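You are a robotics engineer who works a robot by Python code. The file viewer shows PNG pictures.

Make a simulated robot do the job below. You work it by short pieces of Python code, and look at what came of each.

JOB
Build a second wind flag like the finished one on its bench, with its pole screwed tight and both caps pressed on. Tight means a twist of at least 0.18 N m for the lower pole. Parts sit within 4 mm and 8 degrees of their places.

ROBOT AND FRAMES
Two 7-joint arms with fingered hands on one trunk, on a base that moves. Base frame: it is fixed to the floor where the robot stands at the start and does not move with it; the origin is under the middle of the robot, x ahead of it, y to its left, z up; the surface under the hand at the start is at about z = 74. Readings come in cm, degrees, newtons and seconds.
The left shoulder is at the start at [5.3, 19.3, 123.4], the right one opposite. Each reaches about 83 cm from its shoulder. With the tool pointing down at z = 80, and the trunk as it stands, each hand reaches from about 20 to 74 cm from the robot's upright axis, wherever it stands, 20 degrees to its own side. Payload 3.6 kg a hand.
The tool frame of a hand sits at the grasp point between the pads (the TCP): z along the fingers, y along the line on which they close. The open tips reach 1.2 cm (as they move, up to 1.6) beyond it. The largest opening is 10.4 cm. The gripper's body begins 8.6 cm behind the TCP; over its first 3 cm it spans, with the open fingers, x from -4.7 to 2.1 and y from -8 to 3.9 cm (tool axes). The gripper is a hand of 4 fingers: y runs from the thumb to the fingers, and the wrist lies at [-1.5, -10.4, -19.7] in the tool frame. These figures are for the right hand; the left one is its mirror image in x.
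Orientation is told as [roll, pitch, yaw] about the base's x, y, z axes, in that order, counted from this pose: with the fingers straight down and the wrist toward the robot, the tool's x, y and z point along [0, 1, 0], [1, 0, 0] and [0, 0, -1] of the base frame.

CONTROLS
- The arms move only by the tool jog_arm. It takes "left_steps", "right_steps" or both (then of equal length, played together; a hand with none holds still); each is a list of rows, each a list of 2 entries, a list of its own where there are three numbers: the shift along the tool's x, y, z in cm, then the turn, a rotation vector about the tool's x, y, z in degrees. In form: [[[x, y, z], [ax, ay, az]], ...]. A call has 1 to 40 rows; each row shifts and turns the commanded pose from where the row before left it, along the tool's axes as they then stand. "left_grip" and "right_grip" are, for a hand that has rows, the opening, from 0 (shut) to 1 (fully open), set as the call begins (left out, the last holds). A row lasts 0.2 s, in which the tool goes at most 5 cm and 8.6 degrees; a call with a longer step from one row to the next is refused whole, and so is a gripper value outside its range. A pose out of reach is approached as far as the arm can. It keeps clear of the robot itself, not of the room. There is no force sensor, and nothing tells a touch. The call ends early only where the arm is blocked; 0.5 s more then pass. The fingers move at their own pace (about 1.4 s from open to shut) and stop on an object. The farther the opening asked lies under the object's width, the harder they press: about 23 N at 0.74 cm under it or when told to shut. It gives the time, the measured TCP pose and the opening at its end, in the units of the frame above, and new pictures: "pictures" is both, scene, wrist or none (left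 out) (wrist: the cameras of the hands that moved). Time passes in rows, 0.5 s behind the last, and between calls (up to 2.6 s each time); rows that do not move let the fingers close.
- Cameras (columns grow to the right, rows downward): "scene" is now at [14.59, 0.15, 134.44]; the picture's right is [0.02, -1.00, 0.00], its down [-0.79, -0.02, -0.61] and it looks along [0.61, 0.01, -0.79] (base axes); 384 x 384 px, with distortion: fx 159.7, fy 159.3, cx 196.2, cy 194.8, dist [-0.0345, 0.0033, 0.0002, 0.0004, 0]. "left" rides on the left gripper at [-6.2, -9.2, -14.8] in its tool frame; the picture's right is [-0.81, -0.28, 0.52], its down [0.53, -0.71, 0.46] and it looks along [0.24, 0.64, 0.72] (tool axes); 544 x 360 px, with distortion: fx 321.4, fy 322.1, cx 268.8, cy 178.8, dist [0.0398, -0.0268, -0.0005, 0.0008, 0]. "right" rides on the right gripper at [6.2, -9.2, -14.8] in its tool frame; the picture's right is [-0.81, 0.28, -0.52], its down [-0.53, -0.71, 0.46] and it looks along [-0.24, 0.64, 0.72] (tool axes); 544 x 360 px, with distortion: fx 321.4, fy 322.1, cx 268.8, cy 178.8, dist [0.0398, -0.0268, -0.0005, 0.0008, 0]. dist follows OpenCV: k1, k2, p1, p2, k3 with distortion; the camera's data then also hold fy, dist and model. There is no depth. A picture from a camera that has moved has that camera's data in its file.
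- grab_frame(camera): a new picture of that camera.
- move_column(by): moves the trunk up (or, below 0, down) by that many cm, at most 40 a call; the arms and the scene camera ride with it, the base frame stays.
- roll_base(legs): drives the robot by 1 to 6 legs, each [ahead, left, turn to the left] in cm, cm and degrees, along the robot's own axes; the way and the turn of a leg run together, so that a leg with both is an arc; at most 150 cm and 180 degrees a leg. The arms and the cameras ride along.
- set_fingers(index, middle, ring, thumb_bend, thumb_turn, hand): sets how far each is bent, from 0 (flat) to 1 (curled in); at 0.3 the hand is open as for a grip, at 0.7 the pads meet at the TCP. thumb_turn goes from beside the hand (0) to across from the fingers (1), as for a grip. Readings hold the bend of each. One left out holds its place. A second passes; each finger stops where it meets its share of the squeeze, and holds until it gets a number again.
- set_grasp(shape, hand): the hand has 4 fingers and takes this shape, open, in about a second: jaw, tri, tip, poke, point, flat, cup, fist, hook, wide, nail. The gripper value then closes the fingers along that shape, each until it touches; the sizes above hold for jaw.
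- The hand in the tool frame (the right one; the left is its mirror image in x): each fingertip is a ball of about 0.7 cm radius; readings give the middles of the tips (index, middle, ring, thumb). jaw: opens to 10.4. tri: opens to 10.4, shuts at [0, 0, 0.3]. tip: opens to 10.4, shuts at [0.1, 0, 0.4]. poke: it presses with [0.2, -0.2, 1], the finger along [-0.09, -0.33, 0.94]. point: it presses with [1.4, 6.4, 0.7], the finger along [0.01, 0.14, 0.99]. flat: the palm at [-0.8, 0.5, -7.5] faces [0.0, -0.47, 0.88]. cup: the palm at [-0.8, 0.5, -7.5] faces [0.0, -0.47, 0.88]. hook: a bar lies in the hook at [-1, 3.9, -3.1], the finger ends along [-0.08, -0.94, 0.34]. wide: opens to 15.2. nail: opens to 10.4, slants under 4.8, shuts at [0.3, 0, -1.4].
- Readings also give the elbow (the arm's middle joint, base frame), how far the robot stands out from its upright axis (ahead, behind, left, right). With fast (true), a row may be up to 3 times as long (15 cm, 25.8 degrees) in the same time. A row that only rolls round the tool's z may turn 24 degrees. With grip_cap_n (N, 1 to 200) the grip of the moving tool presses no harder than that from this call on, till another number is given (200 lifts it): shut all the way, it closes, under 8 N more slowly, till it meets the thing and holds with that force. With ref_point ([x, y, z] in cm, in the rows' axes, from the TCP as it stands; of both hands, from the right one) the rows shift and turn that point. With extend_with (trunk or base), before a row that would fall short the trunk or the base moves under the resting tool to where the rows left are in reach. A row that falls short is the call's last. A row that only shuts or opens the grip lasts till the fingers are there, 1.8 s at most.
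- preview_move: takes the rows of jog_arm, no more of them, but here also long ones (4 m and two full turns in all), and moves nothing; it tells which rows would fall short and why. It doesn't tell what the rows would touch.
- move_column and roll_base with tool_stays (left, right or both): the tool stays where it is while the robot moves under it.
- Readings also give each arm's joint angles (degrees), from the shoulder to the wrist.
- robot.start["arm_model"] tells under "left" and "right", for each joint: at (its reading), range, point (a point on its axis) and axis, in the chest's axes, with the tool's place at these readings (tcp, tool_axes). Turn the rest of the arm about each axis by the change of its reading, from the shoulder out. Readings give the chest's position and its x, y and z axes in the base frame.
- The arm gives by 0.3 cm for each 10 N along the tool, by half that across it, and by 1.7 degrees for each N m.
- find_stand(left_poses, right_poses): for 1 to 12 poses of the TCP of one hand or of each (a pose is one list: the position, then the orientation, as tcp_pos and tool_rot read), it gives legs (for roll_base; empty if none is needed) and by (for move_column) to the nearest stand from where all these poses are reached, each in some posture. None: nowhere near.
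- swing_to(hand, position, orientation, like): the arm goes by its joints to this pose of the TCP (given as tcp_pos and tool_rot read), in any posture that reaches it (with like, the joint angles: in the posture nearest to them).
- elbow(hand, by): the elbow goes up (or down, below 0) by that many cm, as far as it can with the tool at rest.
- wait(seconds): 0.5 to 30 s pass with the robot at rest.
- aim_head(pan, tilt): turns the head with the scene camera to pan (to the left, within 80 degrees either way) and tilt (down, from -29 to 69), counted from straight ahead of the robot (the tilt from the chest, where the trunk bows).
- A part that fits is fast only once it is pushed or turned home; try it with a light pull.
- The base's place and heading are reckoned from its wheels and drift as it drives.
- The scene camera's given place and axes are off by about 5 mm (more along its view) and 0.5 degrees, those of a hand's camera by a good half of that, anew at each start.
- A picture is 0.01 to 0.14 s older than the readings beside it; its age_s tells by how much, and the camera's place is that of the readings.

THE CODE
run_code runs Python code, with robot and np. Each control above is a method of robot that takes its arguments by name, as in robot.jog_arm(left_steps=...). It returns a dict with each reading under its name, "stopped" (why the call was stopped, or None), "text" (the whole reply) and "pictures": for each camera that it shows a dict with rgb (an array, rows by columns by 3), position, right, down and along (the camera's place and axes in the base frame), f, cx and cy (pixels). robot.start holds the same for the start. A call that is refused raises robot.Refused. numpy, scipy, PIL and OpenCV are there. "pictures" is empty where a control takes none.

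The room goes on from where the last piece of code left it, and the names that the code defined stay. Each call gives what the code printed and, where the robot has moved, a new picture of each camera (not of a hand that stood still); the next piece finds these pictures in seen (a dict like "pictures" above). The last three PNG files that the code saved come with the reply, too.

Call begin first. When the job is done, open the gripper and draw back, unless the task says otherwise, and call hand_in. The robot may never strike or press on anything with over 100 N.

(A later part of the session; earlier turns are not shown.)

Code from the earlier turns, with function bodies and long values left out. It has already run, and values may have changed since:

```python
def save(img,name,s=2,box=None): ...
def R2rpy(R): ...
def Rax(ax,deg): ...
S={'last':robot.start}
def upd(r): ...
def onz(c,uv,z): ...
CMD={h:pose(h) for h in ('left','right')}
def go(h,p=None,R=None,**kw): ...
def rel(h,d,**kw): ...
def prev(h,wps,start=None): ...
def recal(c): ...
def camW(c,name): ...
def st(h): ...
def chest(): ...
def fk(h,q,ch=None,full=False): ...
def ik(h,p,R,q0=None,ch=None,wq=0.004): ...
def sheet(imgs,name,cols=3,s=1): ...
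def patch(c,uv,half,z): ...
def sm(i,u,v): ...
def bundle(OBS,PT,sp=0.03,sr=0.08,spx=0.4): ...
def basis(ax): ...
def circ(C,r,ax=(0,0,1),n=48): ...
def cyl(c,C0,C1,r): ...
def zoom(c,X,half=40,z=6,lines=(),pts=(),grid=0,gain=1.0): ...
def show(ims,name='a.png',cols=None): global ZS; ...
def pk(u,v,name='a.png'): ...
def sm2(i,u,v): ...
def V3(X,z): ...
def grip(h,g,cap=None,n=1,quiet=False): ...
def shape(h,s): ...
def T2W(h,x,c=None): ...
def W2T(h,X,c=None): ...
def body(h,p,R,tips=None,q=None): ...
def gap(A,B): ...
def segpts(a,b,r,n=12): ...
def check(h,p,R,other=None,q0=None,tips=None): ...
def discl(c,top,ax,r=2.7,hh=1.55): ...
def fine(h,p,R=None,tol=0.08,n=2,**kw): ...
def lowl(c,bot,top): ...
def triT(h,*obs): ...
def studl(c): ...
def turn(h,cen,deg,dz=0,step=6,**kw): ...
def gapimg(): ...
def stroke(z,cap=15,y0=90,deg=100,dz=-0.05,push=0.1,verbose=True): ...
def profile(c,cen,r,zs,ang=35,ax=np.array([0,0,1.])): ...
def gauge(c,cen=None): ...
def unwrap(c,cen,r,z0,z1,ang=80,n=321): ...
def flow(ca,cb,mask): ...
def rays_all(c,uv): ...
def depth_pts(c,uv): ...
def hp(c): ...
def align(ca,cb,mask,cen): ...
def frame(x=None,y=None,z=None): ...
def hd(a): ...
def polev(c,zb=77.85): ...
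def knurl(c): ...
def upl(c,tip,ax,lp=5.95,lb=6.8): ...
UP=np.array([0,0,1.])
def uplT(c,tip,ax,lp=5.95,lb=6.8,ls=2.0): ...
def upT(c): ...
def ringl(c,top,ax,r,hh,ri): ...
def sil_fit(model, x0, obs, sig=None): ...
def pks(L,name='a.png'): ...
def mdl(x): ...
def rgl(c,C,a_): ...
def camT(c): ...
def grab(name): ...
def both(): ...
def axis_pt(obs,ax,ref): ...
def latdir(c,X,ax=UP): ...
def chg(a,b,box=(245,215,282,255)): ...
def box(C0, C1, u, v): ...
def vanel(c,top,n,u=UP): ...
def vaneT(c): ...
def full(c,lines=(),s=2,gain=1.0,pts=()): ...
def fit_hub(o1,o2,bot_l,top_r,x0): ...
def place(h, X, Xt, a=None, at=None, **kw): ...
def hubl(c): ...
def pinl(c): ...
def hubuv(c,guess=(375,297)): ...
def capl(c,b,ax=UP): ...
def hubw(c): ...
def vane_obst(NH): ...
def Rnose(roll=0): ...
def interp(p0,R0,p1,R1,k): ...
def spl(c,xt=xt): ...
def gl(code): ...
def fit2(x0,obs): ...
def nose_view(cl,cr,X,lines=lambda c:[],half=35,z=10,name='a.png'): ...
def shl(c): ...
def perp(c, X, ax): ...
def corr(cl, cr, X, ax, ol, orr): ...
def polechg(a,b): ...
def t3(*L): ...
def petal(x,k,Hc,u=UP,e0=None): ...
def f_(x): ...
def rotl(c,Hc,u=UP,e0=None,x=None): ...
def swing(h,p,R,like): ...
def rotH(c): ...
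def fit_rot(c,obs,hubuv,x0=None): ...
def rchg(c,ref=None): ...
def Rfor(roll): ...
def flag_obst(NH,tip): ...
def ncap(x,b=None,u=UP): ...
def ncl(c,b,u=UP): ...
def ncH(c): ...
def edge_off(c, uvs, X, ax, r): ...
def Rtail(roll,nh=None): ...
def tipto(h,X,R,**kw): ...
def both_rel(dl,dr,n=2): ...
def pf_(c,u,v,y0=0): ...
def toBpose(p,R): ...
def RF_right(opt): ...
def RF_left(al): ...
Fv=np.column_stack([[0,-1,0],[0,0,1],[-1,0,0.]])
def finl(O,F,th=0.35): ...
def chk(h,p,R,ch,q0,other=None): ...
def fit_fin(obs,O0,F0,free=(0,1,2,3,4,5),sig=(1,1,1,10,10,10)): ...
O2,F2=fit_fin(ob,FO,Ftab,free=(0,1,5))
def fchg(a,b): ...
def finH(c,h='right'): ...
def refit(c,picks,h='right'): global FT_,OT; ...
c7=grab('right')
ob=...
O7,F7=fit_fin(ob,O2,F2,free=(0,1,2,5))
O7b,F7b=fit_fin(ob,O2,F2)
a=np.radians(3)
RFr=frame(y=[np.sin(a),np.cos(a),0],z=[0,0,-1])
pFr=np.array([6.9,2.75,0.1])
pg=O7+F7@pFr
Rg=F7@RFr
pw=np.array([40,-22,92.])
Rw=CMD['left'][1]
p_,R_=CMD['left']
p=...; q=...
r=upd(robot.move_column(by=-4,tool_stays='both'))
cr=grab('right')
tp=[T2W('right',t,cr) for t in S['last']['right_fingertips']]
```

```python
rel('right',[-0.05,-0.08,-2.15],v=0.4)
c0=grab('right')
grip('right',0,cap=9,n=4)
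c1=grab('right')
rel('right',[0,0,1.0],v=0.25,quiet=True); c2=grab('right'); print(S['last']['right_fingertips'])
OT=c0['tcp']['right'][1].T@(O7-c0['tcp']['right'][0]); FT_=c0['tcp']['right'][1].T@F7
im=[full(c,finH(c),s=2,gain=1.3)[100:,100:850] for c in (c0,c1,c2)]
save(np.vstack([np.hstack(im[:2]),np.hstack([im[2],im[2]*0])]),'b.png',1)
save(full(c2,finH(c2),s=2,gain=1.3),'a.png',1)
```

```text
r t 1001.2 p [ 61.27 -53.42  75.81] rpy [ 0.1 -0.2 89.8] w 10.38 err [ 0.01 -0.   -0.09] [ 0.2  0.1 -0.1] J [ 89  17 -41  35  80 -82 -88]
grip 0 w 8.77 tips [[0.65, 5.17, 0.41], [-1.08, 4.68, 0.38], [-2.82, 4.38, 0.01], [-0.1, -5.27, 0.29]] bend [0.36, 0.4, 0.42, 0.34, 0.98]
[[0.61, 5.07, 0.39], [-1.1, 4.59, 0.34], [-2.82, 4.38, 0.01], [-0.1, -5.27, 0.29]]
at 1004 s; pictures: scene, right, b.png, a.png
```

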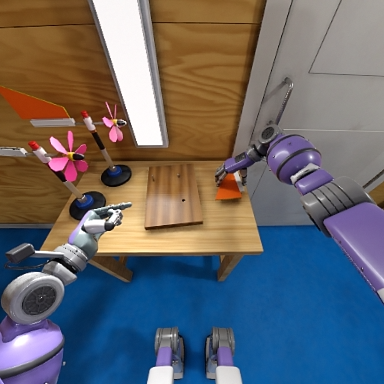

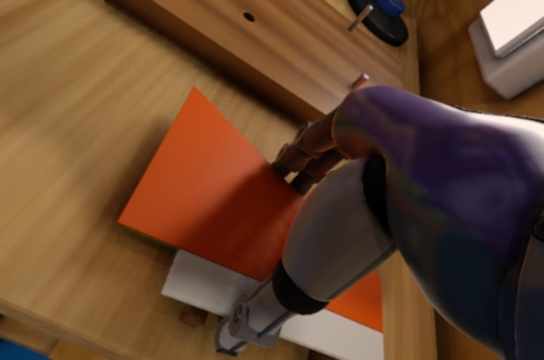

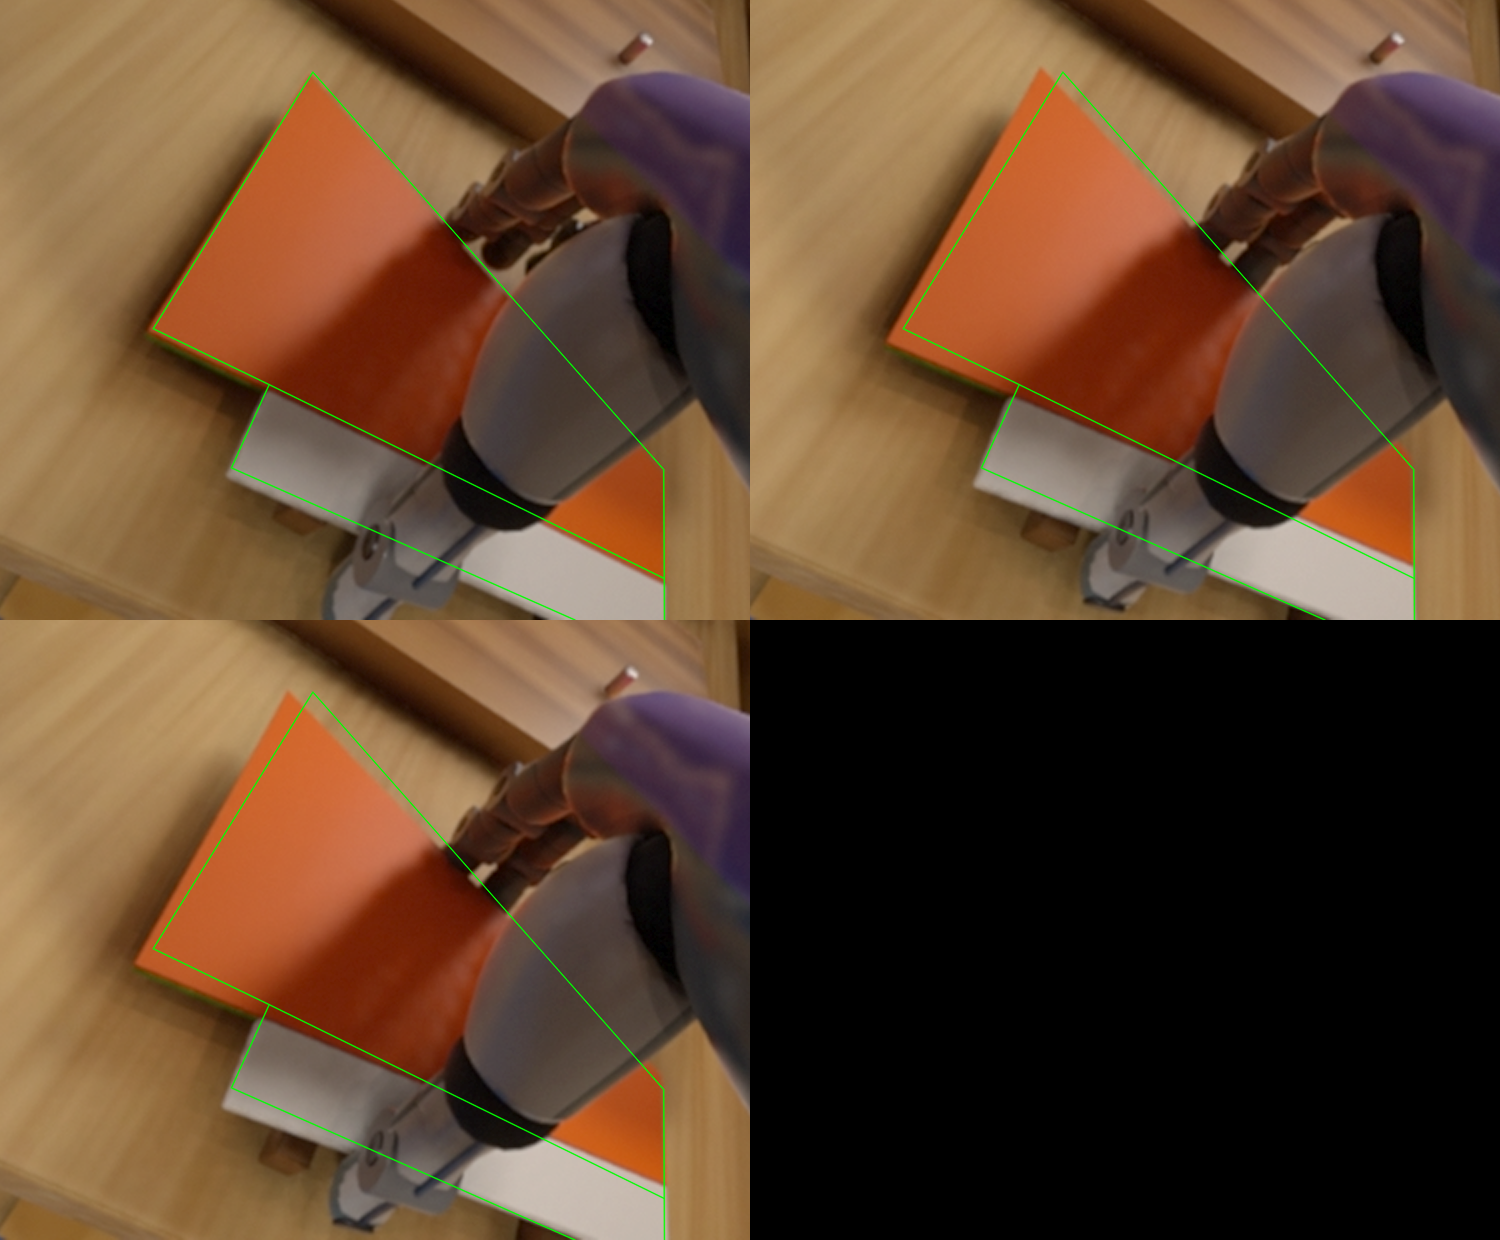

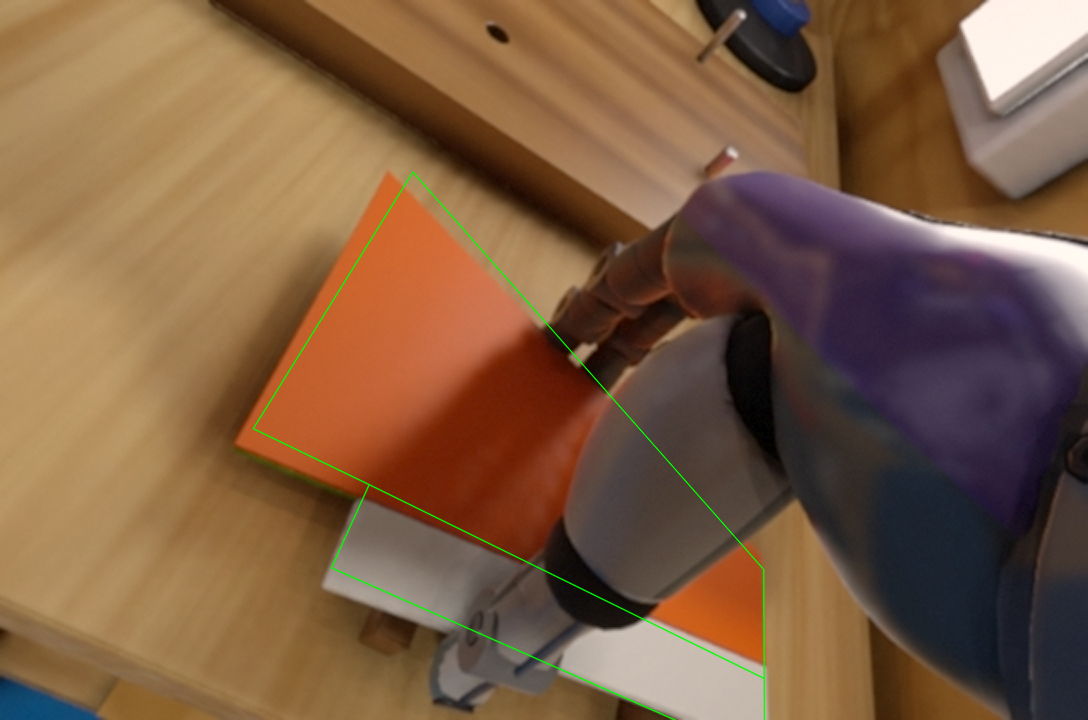

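```python
O3,F3=refit(c2,[('RT',388,171),('RB',236,442),('TR0',358,497),('TR',324,585),('FB',767,665),('FT',762,556)])
def fchg(a,b): return [chg(a,b,bx)[:2] for bx in ((178,76,212,112),(108,200,145,240),(152,272,190,305))]
rel('right',[0,0,2.0],v=0.4,quiet=True); c3=grab('right'); print(fchg(c2,c3),S['last']['right_fingertips'])
rel('right',[-10,2,1.0],v=1.0); c4=grab('right'); print(fchg(c2,c4),S['last']['right_fingertips'])
save(full(c4,finH(c4),s=2,gain=1.3),'a.png',1)
```

```text
fin fit [-0.12 -0.55  0.1  -0.75 -0.62  2.95] res [-0.2 -0.3 -0.3  1.3  0.4 -0.9  0.1 -0.7  0.2  0.5 -0.3  0.1]
O [ 54.3  -56.92  77.04] e1 [0.99 0.1  0.01] e3 [-0.01  0.01  1.  ] TCP in fin [ 7.27  2.74 -0.17]
[(9, 9), (0.54, 1.55), (0.95, 2.29)] [[0.61, 5.07, 0.39], [-1.1, 4.59, 0.34], [-2.82, 4.38, 0.01], [-0.07, -5.32, 0.25]]
r t 1008.0 p [ 51.2  -51.37  79.75] rpy [-0.1 -0.2 89.8] w 8.77 err [-0.06  0.05 -0.15] [ 0.2 -0.1 -0.1] J [ 71  33 -37  86  80 -85 -60]
[(-5.55, 6.87), (-6.89, -14.15), (-0.02, 0.17)] [[0.55, 5.08, 0.35], [-1.1, 4.59, 0.34], [-2.82, 4.38, 0.01], [-0.02, -5.32, 0.35]]
at 1008 s; pictures: scene, right, a.png
```

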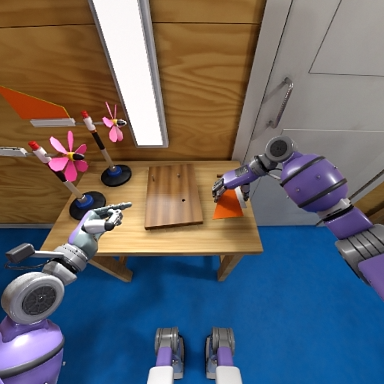

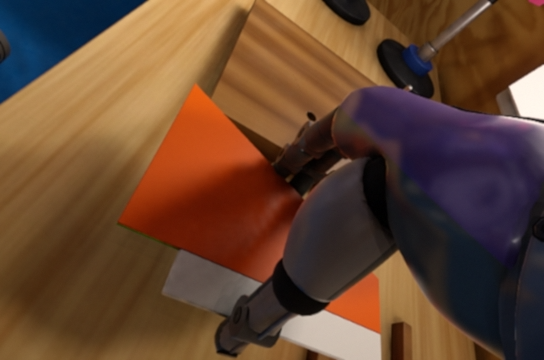

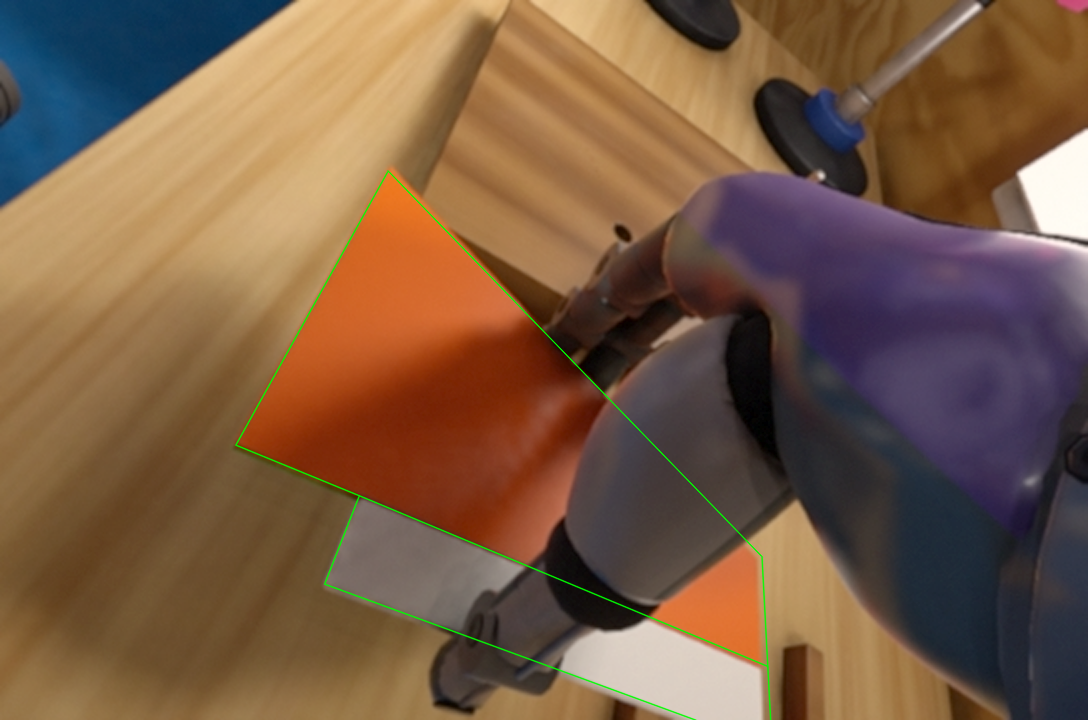

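```python
go('right',[52,-43,85],[0,0,35],v=1.2,w=4)
r=upd(robot.move_column(by=12,tool_stays='both')); print(r['stopped']); st('right'); st('left'); print(chest()[0])
c4=grab('right'); print(S['last']['right_fingertips'])
FH=Rax(UP,8)@Rax(np.array([0,1.,0]),8)@Fv; OH=np.array([51,-36,94.])
RH_=FH@FT_.T; pH=OH-RH_@OT; print(pH,R2rpy(RH_))
p_,R_=CMD['right']; q=None
for p,R in interp(p_,R_,pH,RH_,6): q=check('right',p,R,q0=q)
prev('right',[(pH,RH_)])
save(full(c4,finH(c4),s=2,gain=1.3),'a.png',1)
```

```text
r t 1011.2 p [ 51.74 -42.94  85.05] rpy [ 0.  -0.2 35.2] w 8.72 err [-0.26  0.06  0.05] [ 0.1 -0.2  0.2] J [ 68  25 -40 111  38 -84  15]
None
r t 1013.7 p [ 51.81 -42.97  84.79] rpy [ 0.1 -0.2 35.1] w 8.84 err [-0.19  0.03 -0.21] [ 0.2 -0.1  0.1] J [ 51  23 -47  90  35 -61   8]
l t 1013.7 p [ 39.99 -22.02  91.9 ] rpy [-89.8  21.2  34.4] w 0.0 err [-0.01 -0.02 -0.1 ] [-0.1  0.1  0. ] J [-12  23  -1 116  70 -12  55]
[  1.86 -38.37 127.03]
[[0.6, 5.17, 0.35], [-1.1, 4.59, 0.34], [-2.82, 4.38, 0.01], [-0.02, -5.32, 0.35]]
[ 52.56 -43.12  96.69] [ 41.59 -80.84 -33.3 ]
r [ 52.09 -43.02  86.95] q [ 42  25 -42 100  22 -51  14] e0.00 other18.9 table10.3 {'model': np.float64(25.3), 'wall': np.float64(16.6), 'base': np.float64(38.3), 'vane': np.float64(30.5), 'pole': np.float64(39.9), 'rotor': np.float64(31.4)}
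r [ 52.19 -43.04  88.9 ] q [ 31  23 -35 105   7 -39  18] e0.00 other18.6 table11.1 {'model': np.float64(25.8), 'wall': np.float64(17.3), 'base': np.float64(39.9), 'vane': np.float64(30.7), 'pole': np.float64(40.7), 'rotor': np.float64(32.2)}
r [ 52.28 -43.06  90.85] q [ 20  15 -26 105  -6 -23  18] e0.00 other17.7 table12.0 {'model': np.float64(26.4), 'wall': np.float64(18.0), 'base': np.float64(41.6), 'vane': np.float64(31.2), 'pole': np.float64(41.3), 'rotor': np.float64(32.8)}
r [ 52.37 -43.08  92.79] q [ 13   3 -17 102 -13  -3  14] e0.00 other16.5 table13.2 {'model': np.float64(26.8), 'wall': np.float64(18.9), 'base': np.float64(41.9), 'vane': np.float64(31.8), 'pole': np.float64(41.9), 'rotor': np.float64(33.4)}
r [ 52.47 -43.1   94.74] q [ 11  -6 -10  94 -12  18   8] e0.00 other15.0 table13.7 {'model': np.float64(27.7), 'wall': np.float64(19.9), 'base': np.float64(41.2), 'vane': np.float64(32.3), 'pole': np.float64(42.2), 'rotor': np.float64(33.3)}
r [ 52.56 -43.12  96.69] q [ 13 -12  -6  84 -10  39   3] e0.00 other13.2 table10.8 {'model': np.float64(28.8), 'wall': np.float64(20.9), 'base': np.float64(38.5), 'vane': np.float64(31.3), 'pole': np.float64(40.0), 'rotor': np.float64(31.3)}
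every row is in reach
right fingertips at the last pose, as now bent (base frame): [[63.5, -17.9, 101.6], [64.1, -19.4, 100.9], [64.4, -21.1, 100.6], [62.0, -18.0, 91.3]]
at 1014 s; pictures: scene, right, a.png
```

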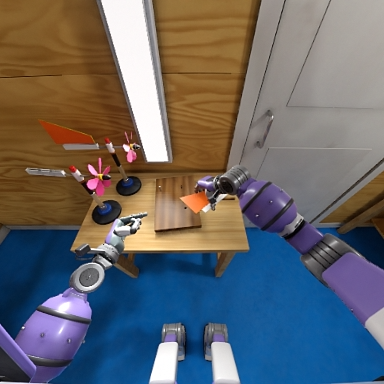

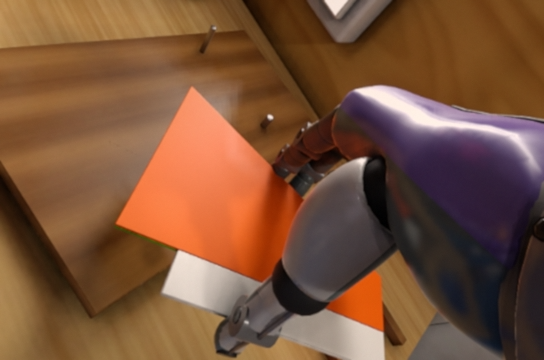

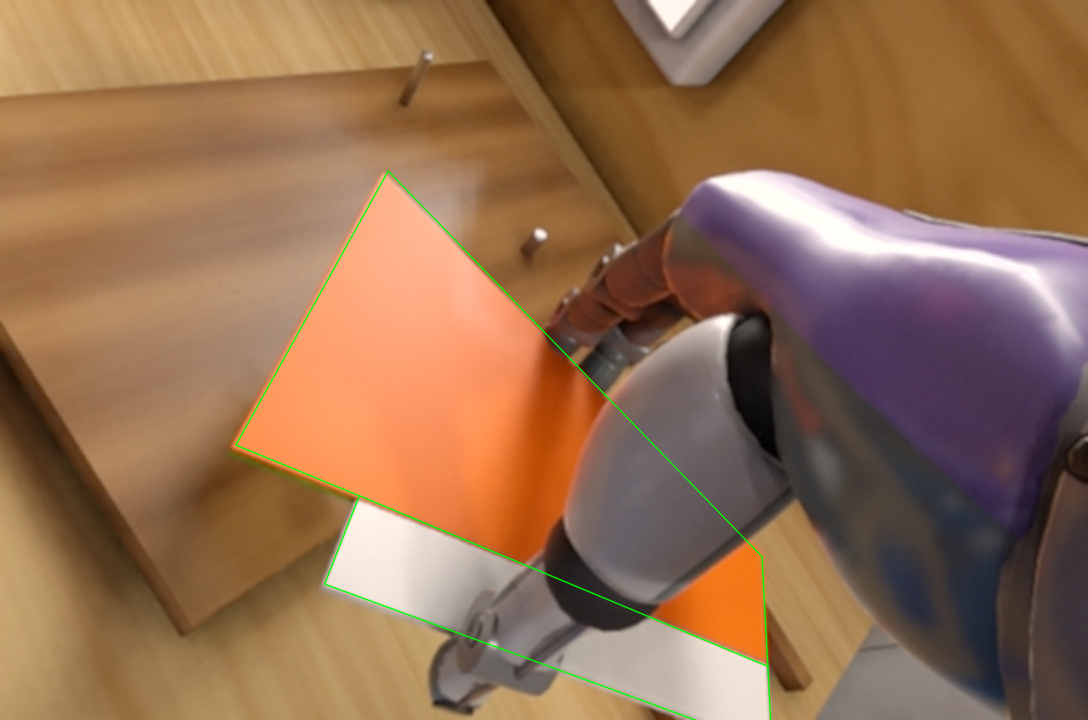

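```python
p_,R_=CMD['right']
for p,R in interp(p_,R_,pH,RH_,3):
    go('right',p,R,v=1.0,w=3.5); print(S['last']['right_fingertips'])
shape('left','jaw'); shape('left','tri'); grip('left',0.35,n=2)
cl,cr=both()
save(full(cr,finH(cr),s=2,gain=1.3),'a.png',1)
```

```text
r t 1015.9 p [ 51.92 -43.09  88.79] rpy [ -2.7 -27.8  26.8] w 8.84 err [-0.26 -0.05 -0.11] [0.2 0.2 0.2] J [ 32  24 -37 105   6 -39  22]
[[0.6, 5.17, 0.35], [-1.1, 4.59, 0.34], [-2.82, 4.38, 0.01], [-0.02, -5.32, 0.35]]
r t 1018.1 p [ 52.23 -42.98  92.66] rpy [ -1.  -55.8  16.4] w 8.8 err [-0.15  0.1  -0.13] [-0.1 -0.   0. ] J [ 13   4 -17 102 -21  -3  23]
[[0.71, 5.05, 0.47], [-1.16, 4.59, 0.5], [-2.82, 4.38, 0.01], [-0.02, -5.32, 0.35]]
r t 1021.7 p [ 52.4  -43.21  96.65] rpy [ 40.6 -81.  -31.8] w 8.79 err [-0.16 -0.09 -0.04] [-0.2 -0.   0.5] J [ 24  13 -40  83  51  50 -36]
[[0.55, 4.97, 0.36], [-1.13, 4.57, 0.39], [-2.82, 4.38, 0.01], [-0.02, -5.32, 0.35]]
grip 0.35 w 3.41 tips [[-0.91, 2.55, 0.48], [0.94, 2.53, 0.4], [2.52, -0.68, -5.47], [0.01, -2.62, 0.37]] bend [0.56, 0.56, 0.95, 0.57, 1.0]
at 1026 s; pictures: scene, right, left, a.png
```

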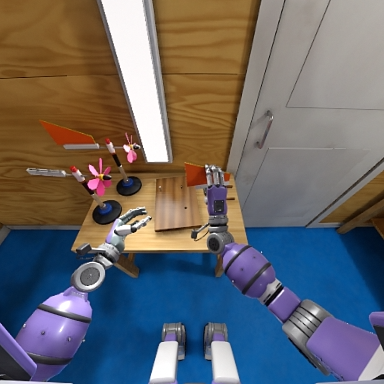

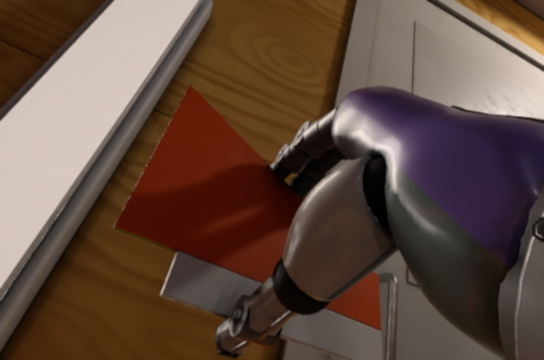

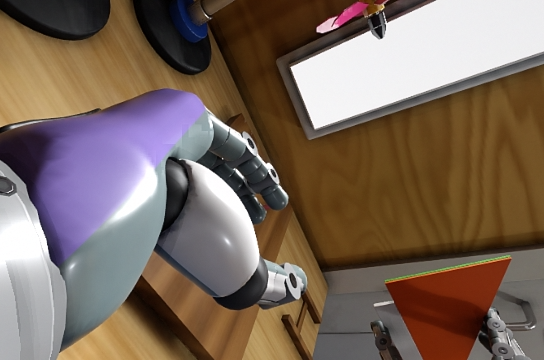

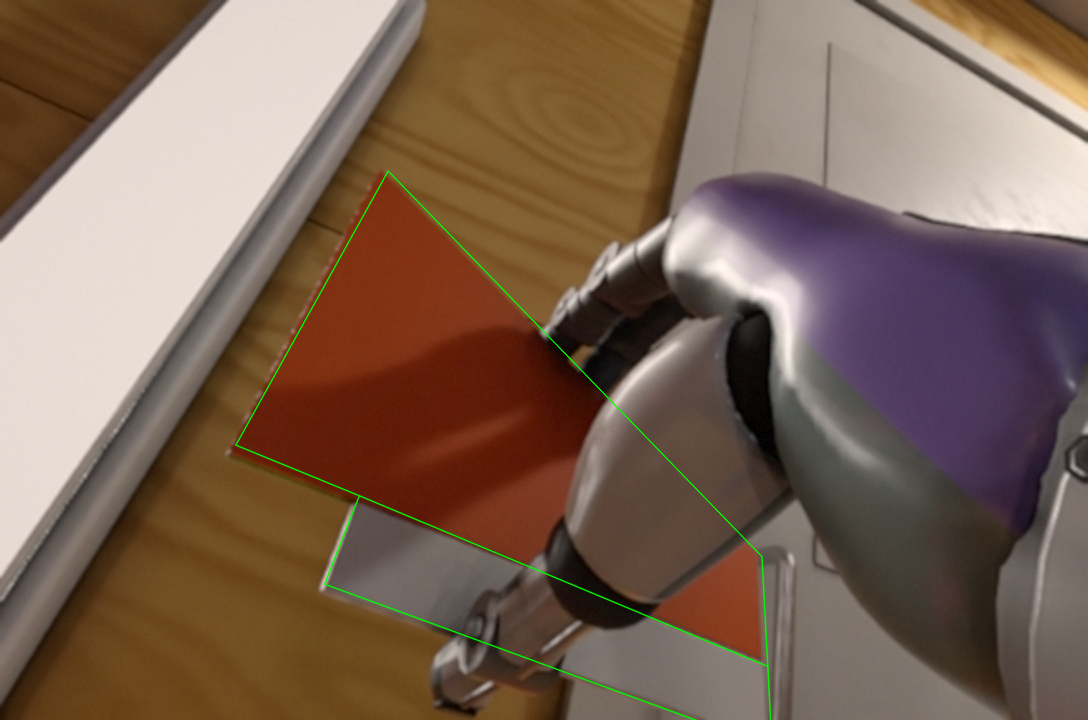

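```python
O5,F5=refit(cr,[('RT',385,171),('RB',230,452),('TR0',353,503),('TR',322,588),('FB',761,660),('FT',755,553)])
pF_left=np.array([3.6,4.6,-0.17]); RFl=RF_left(10)
pG=O5+F5@pF_left; RG=F5@RFl; pPre=pG-RG[:,2]*8
p_,R_=CMD['left']; q=None
for p,R in interp(p_,R_,pPre,RG,3)+[(pG,RG)]: q=check('left',p,R,q0=q)
```

```text
fin fit [ 0.01 -0.04 -0.38  1.72 -0.34  0.74] res [-1.  -0.1  1.   0.5  0.7 -1.2 -0.9  0.4 -0.6  0.7  0.6 -0.2]
O [ 51.24 -36.01  93.92] e1 [ 0.14 -0.99  0.02] e3 [-0.98 -0.14  0.11] TCP in fin [7.29 2.69 0.08]
l [ 43.82 -25.19  94.59] q [ -1  27  -6 113  71 -17  53] e0.00 other10.7 table16.0 {'model': np.float64(17.1), 'wall': np.float64(27.8), 'base': np.float64(21.9), 'vane': np.float64(10.7), 'pole': np.float64(18.2), 'rotor': np.float64(9.0)}
l [ 47.64 -28.37  97.18] q [ 12  30 -11 109  75 -24  48] e0.00 other11.6 table19.1 {'model': np.float64(14.3), 'wall': np.float64(23.8), 'base': np.float64(24.5), 'vane': np.float64(8.7), 'pole': np.float64(18.3), 'rotor': np.float64(8.3)}
l [ 51.46 -31.56  99.78] q [ 26  29 -16 101  81 -33  40] e0.00 other9.5 table22.3 {'model': np.float64(11.3), 'wall': np.float64(19.6), 'base': np.float64(26.7), 'vane': np.float64(7.7), 'pole': np.float64(15.1), 'rotor': np.float64(5.5)}
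l [ 52.41 -39.4   98.53] q [ 29  18 -21  98  65 -32  46] e0.00 other2.7 table21.0 {'model': np.float64(16.7), 'wall': np.float64(18.6), 'base': np.float64(28.7), 'vane': np.float64(12.3), 'pole': np.float64(21.1), 'rotor': np.float64(11.5)}
at 1026 s; pictures: none, as the robot has not moved
```

```python
rel('right',[0,-4,0],v=1.0)
def finW(c,h='right'): p,R=c['tcp'][h]; return p+R@OT,R@FT_
cr=grab('right'); O5,F5=finW(cr)
pG=O5+F5@pF_left; RG=F5@RFl; pPre=pG-RG[:,2]*7
go('left',pPre,RG,v=1.8,w=5)
cl,cr=both()
save(np.vstack([full(c,finH(c),s=2,gain=1.3) for c in (cl,cr)]),'a.png',1)
```

```text
r t 1026.9 p [ 52.45 -47.16  96.52] rpy [ 40.  -80.7 -31.4] w 8.79 err [-0.11 -0.04 -0.17] [-0.1  0.3  0.3] J [ 23  18 -38  85  52  50 -32]
l t 1029.8 p [ 51.8  -36.44  99.22] rpy [-81.    6.5   8. ] w 3.46 err [ 0.18  0.05 -0.18] [ 0.  0. -0.] J [ 28  23 -20 100  69 -32  47]
at 1030 s; pictures: scene, right, left, a.png
```

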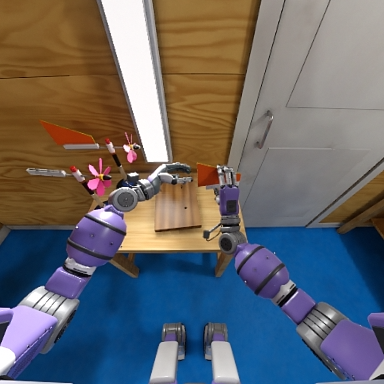

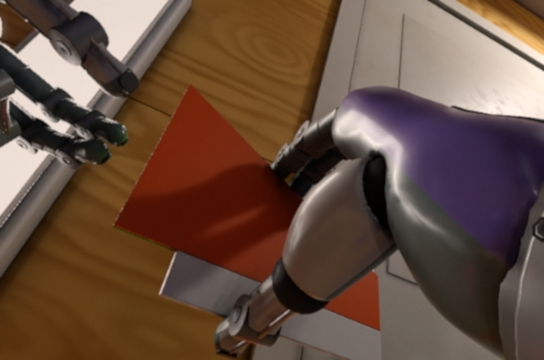

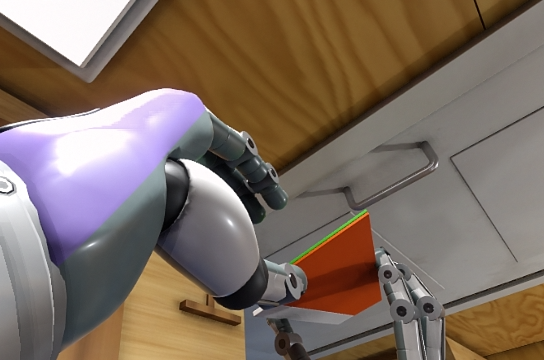

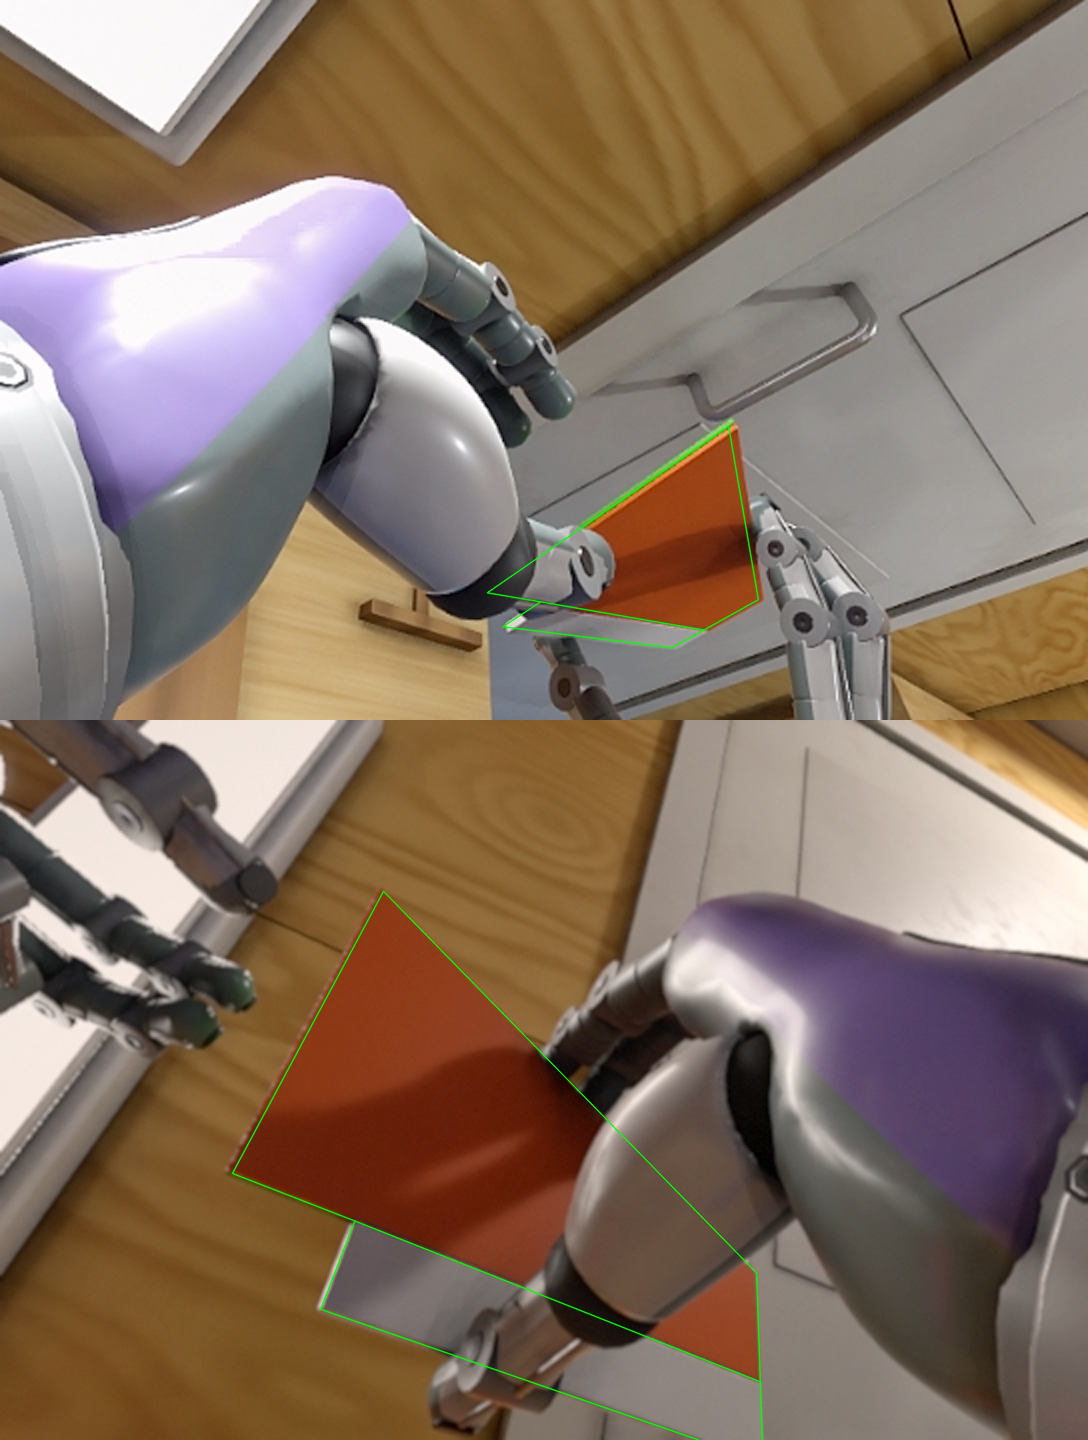

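```python
obL=[(k,pf_(cl,u,v)) for k,u,v in [('RT',739,428),('FT',762,599),('FB',707,629),('TF',676,648),('TR',508,632)]]
obR=[(k,pf_(cr,u,v,720)) for k,u,v in [('RT',383,891),('RB',230,1171),('TR0',351,1222),('TR',319,1308),('FB',760,1381),('FT',755,1271)]]
O6,F6=fit_fin(obL+obR,*finW(cr))
O6L,F6L=fit_fin(obL,O6,F6,free=(0,1,2),sig=(.15,.15,.3,1,1,1))
pl,Rl=cl['tcp']['left']; print('left TCP in fin',F6L.T@(pl-O6L),'normal in left tool',Rl.T@F6L[:,2])
pG=O6L+F6L@pF_left; RG=F6L@RFl
go('left',CMD['left'][0]+(pG-pl),RG,v=0.8,w=3)
cl,cr=both()
save(np.vstack([full(c,finl(O6L,F6L),s=2,gain=1.3,pts=[T2W('left',t,cl) for t in S['last']['left_fingertips']]) for c in (cl,cr)]),'a.png',1)
print([(F6L.T@(T2W('left',t,cl)-O6L)).round(2) for t in S['last']['left_fingertips']])
```

```text
fin fit [-0.01  0.02  0.1   0.17  0.23  0.06] res [-4.3  0.3 -1.6  0.4 -1.5  0.5 -2.  -0.2 -2.5 -1.9  0.4 -1.9  1.2 -0.3  2.2 -1.8  1.1 -0.5  0.2 -0.5  1.   0.1]
fin fit [0.03 0.18 0.11] res [-0.6  0.2  0.6  0.7  0.6  0.8  0.   0.2 -0.3 -1.5]
left TCP in fin [-3.18  5.52 -0.51] normal in left tool [ 0.   -1.    0.01]
l t 1032.0 p [ 52.17 -43.22  98.67] rpy [-80.9   6.5   8.1] w 3.46 err [0.   0.06 0.02] [ 0.1  0.2 -0.1] J [ 30  13 -24  97  56 -31  52]
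[array([ 4.27,  5.56, -2.68]), array([ 3.86,  3.76, -2.65]), array([-2.34,  3.34,  0.51]), array([3.99, 4.7 , 2.49])]
at 1032 s; pictures: scene, left, a.png
```

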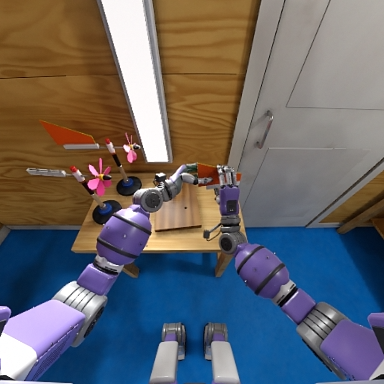

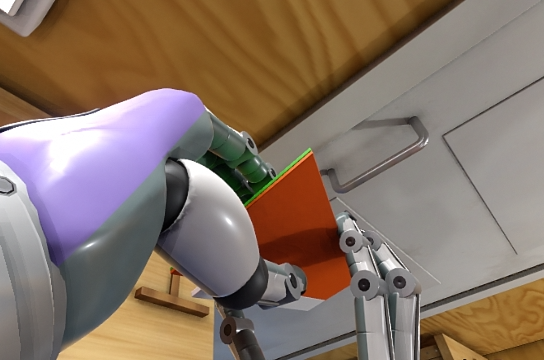

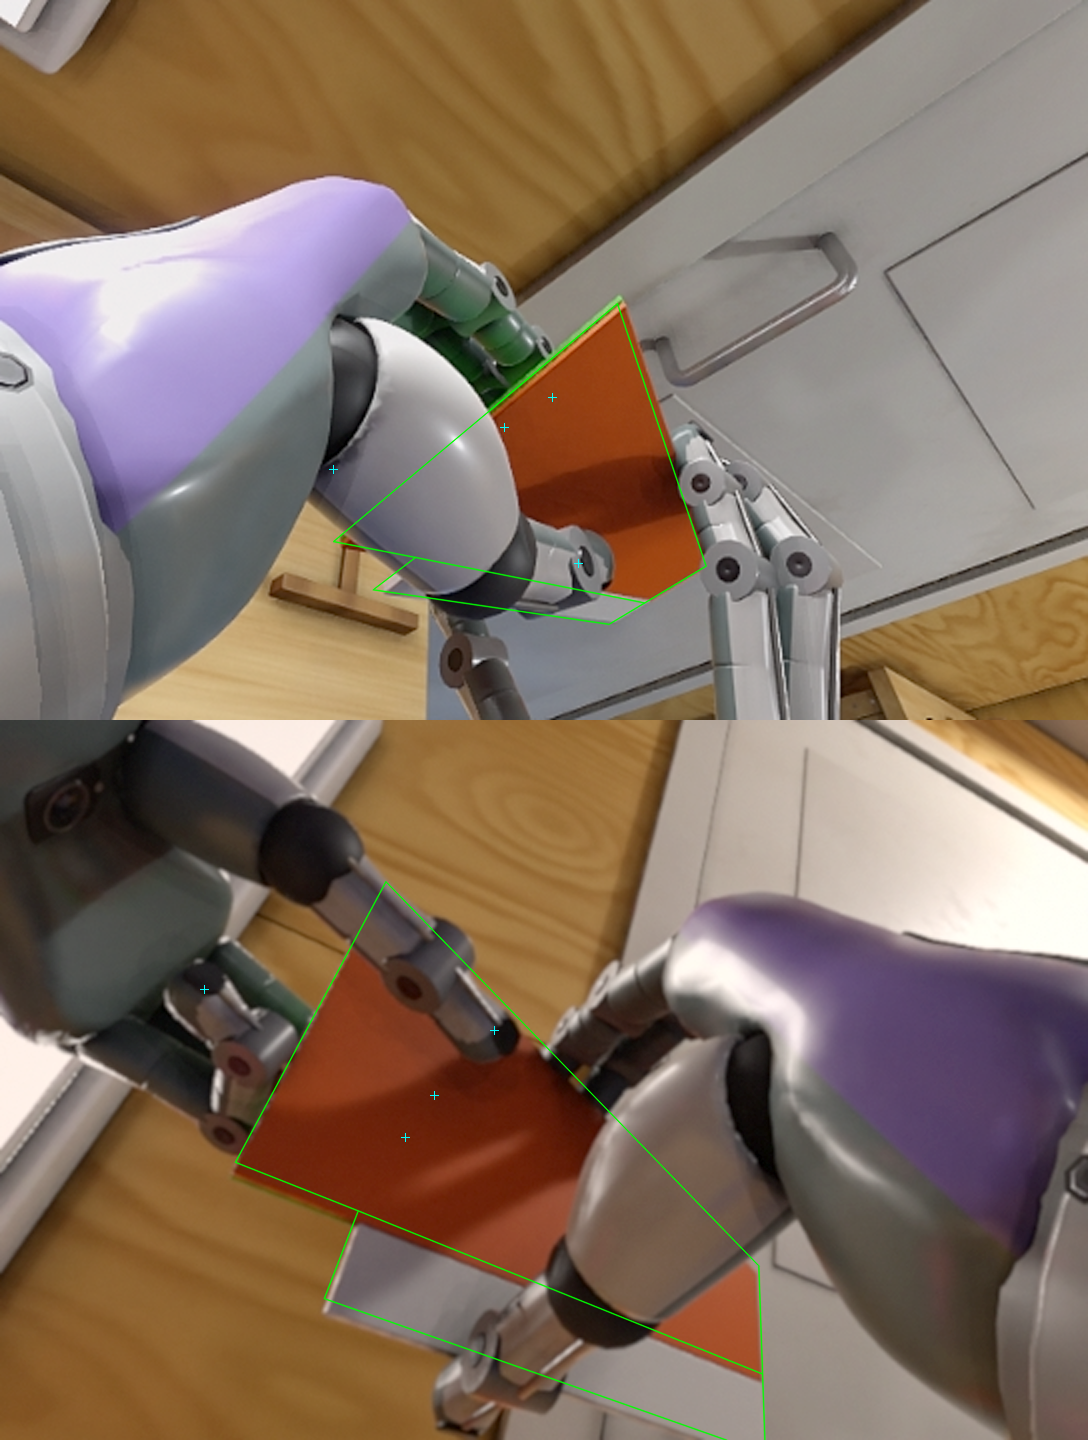

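```python
rel('left',-RG[:,2]*0.7,v=0.3)
c0=grab('right')
grip('left',0,cap=10,n=4)
cl,cr=both(); print(S['last']['right_fingertips'])
save(np.vstack([full(c0,finH(c0),s=2,gain=1.5),full(cr,finH(cr),s=2,gain=1.5)]),'a.png',1)
```

```text
l t 1033.0 p [ 52.21 -42.74  98.82] rpy [-81.    6.5   8. ] w 3.46 err [ 0.13 -0.14  0.06] [ 0.   0.2 -0.2] J [ 30  14 -24  98  57 -31  52]
grip 0 w 0.0 tips [[-0.94, 0.42, 0.49], [1.03, 0.45, 0.35], [2.51, -0.73, -6.26], [-0.06, -1.06, 0.33]] bend [0.68, 0.71, 1.0, 0.68, 1.0]
[[0.59, 4.95, 0.42], [-1.13, 4.57, 0.39], [-2.82, 4.38, 0.01], [0.14, -5.31, 0.23]]
at 1035 s; pictures: scene, left, a.png
```

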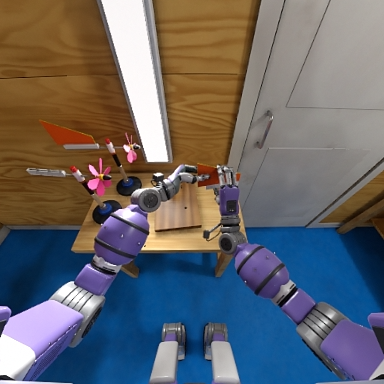

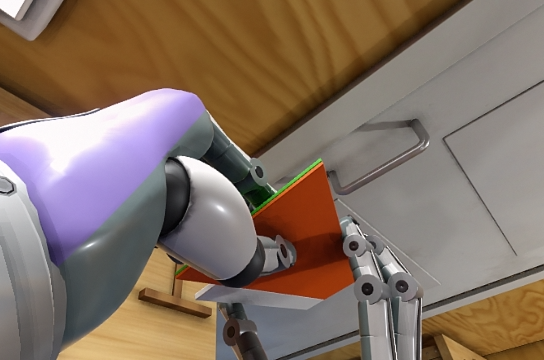

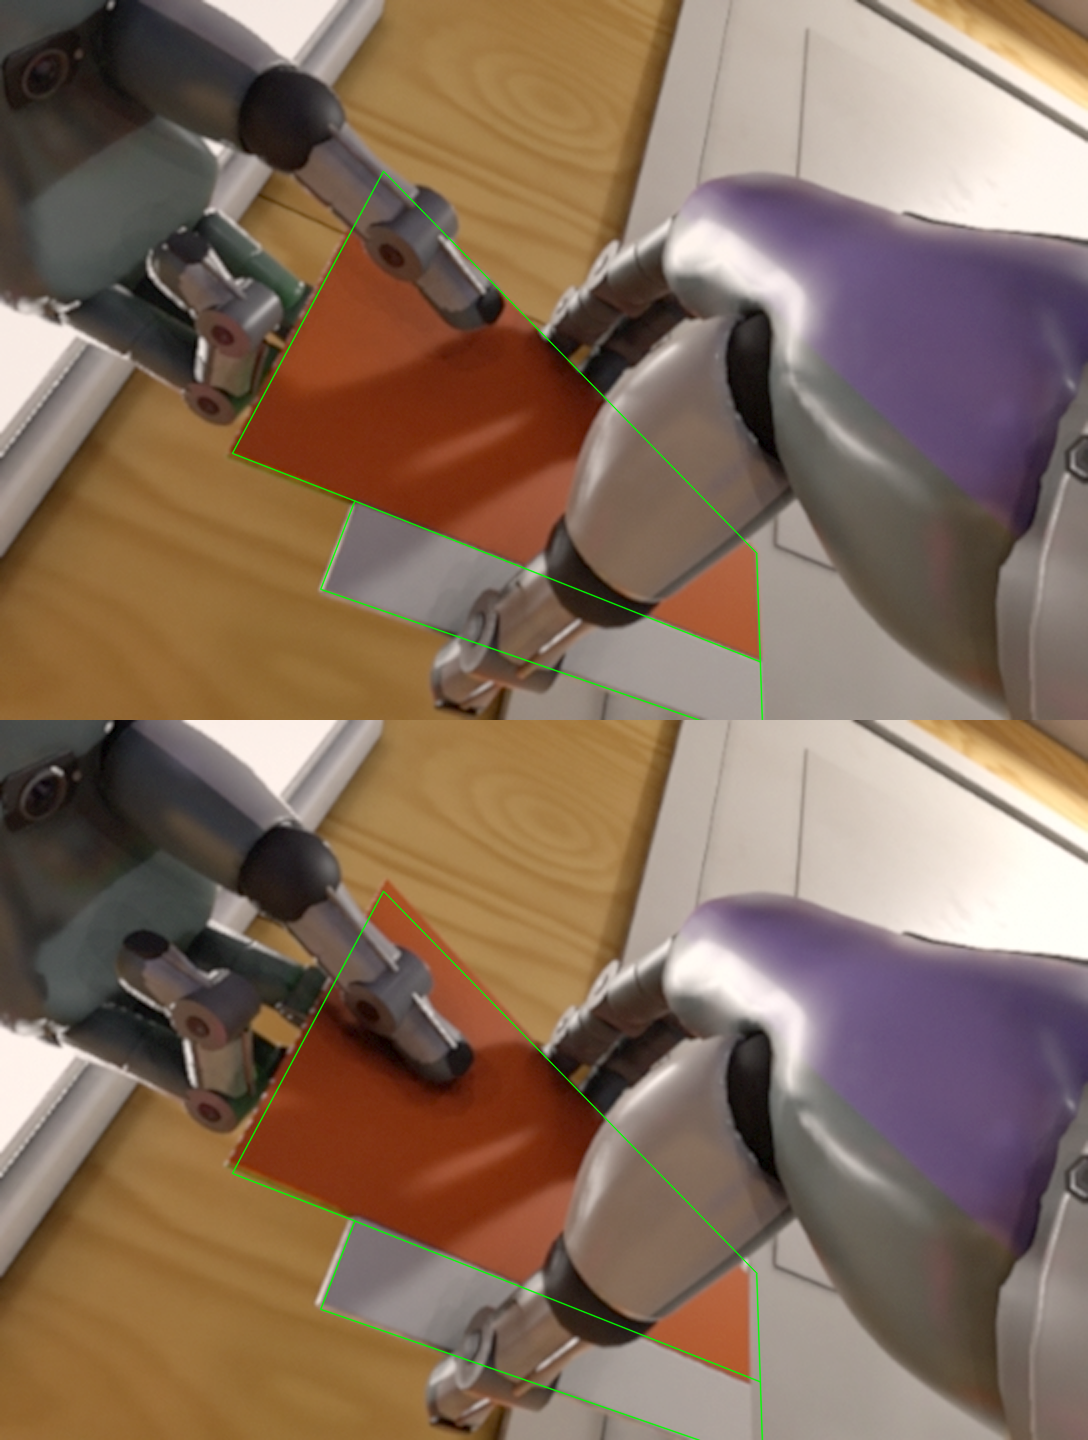

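```python
cl0=cl
grip('right',1.0,n=3)
cl1,cr1=both(); print(S['last']['left_fingertips'])
rel('right',-CMD['right'][1][:,2]*3,v=0.6,quiet=True)
rel('right',-CMD['right'][1][:,2]*5+[0,-2,0],v=1.5)
cl,cr=both(); print(S['last']['left_fingertips'])
save(np.vstack([full(c,s=2,gain=1.5) for c in (cl,cr)]),'a.png',1)
```

```text
grip 1.0 w 9.71 tips [[0.68, 5.8, 0.27], [-1.11, 5.93, 0.38], [-2.83, 5.83, 0.1], [0.04, -5.98, 0.12]] bend [0.3, 0.3, 0.3, 0.35, 0.97]
[[-0.86, 0.09, 0.38], [0.96, 0.62, 0.35], [2.53, -0.4, -6.49], [0.12, -0.95, 0.33]]
r t 1043.9 p [ 44.6  -50.47  97.48] rpy [ 39.5 -80.8 -31. ] w 9.71 err [-0.11 -0.16 -0.16] [-0.3  0.2  0.2] J [  9  27 -36 101  53  52 -35]
[[-0.87, 0.11, 0.38], [0.96, 0.62, 0.35], [2.53, -0.4, -6.49], [0.12, -0.95, 0.33]]
at 1044 s; pictures: scene, right, a.png
```

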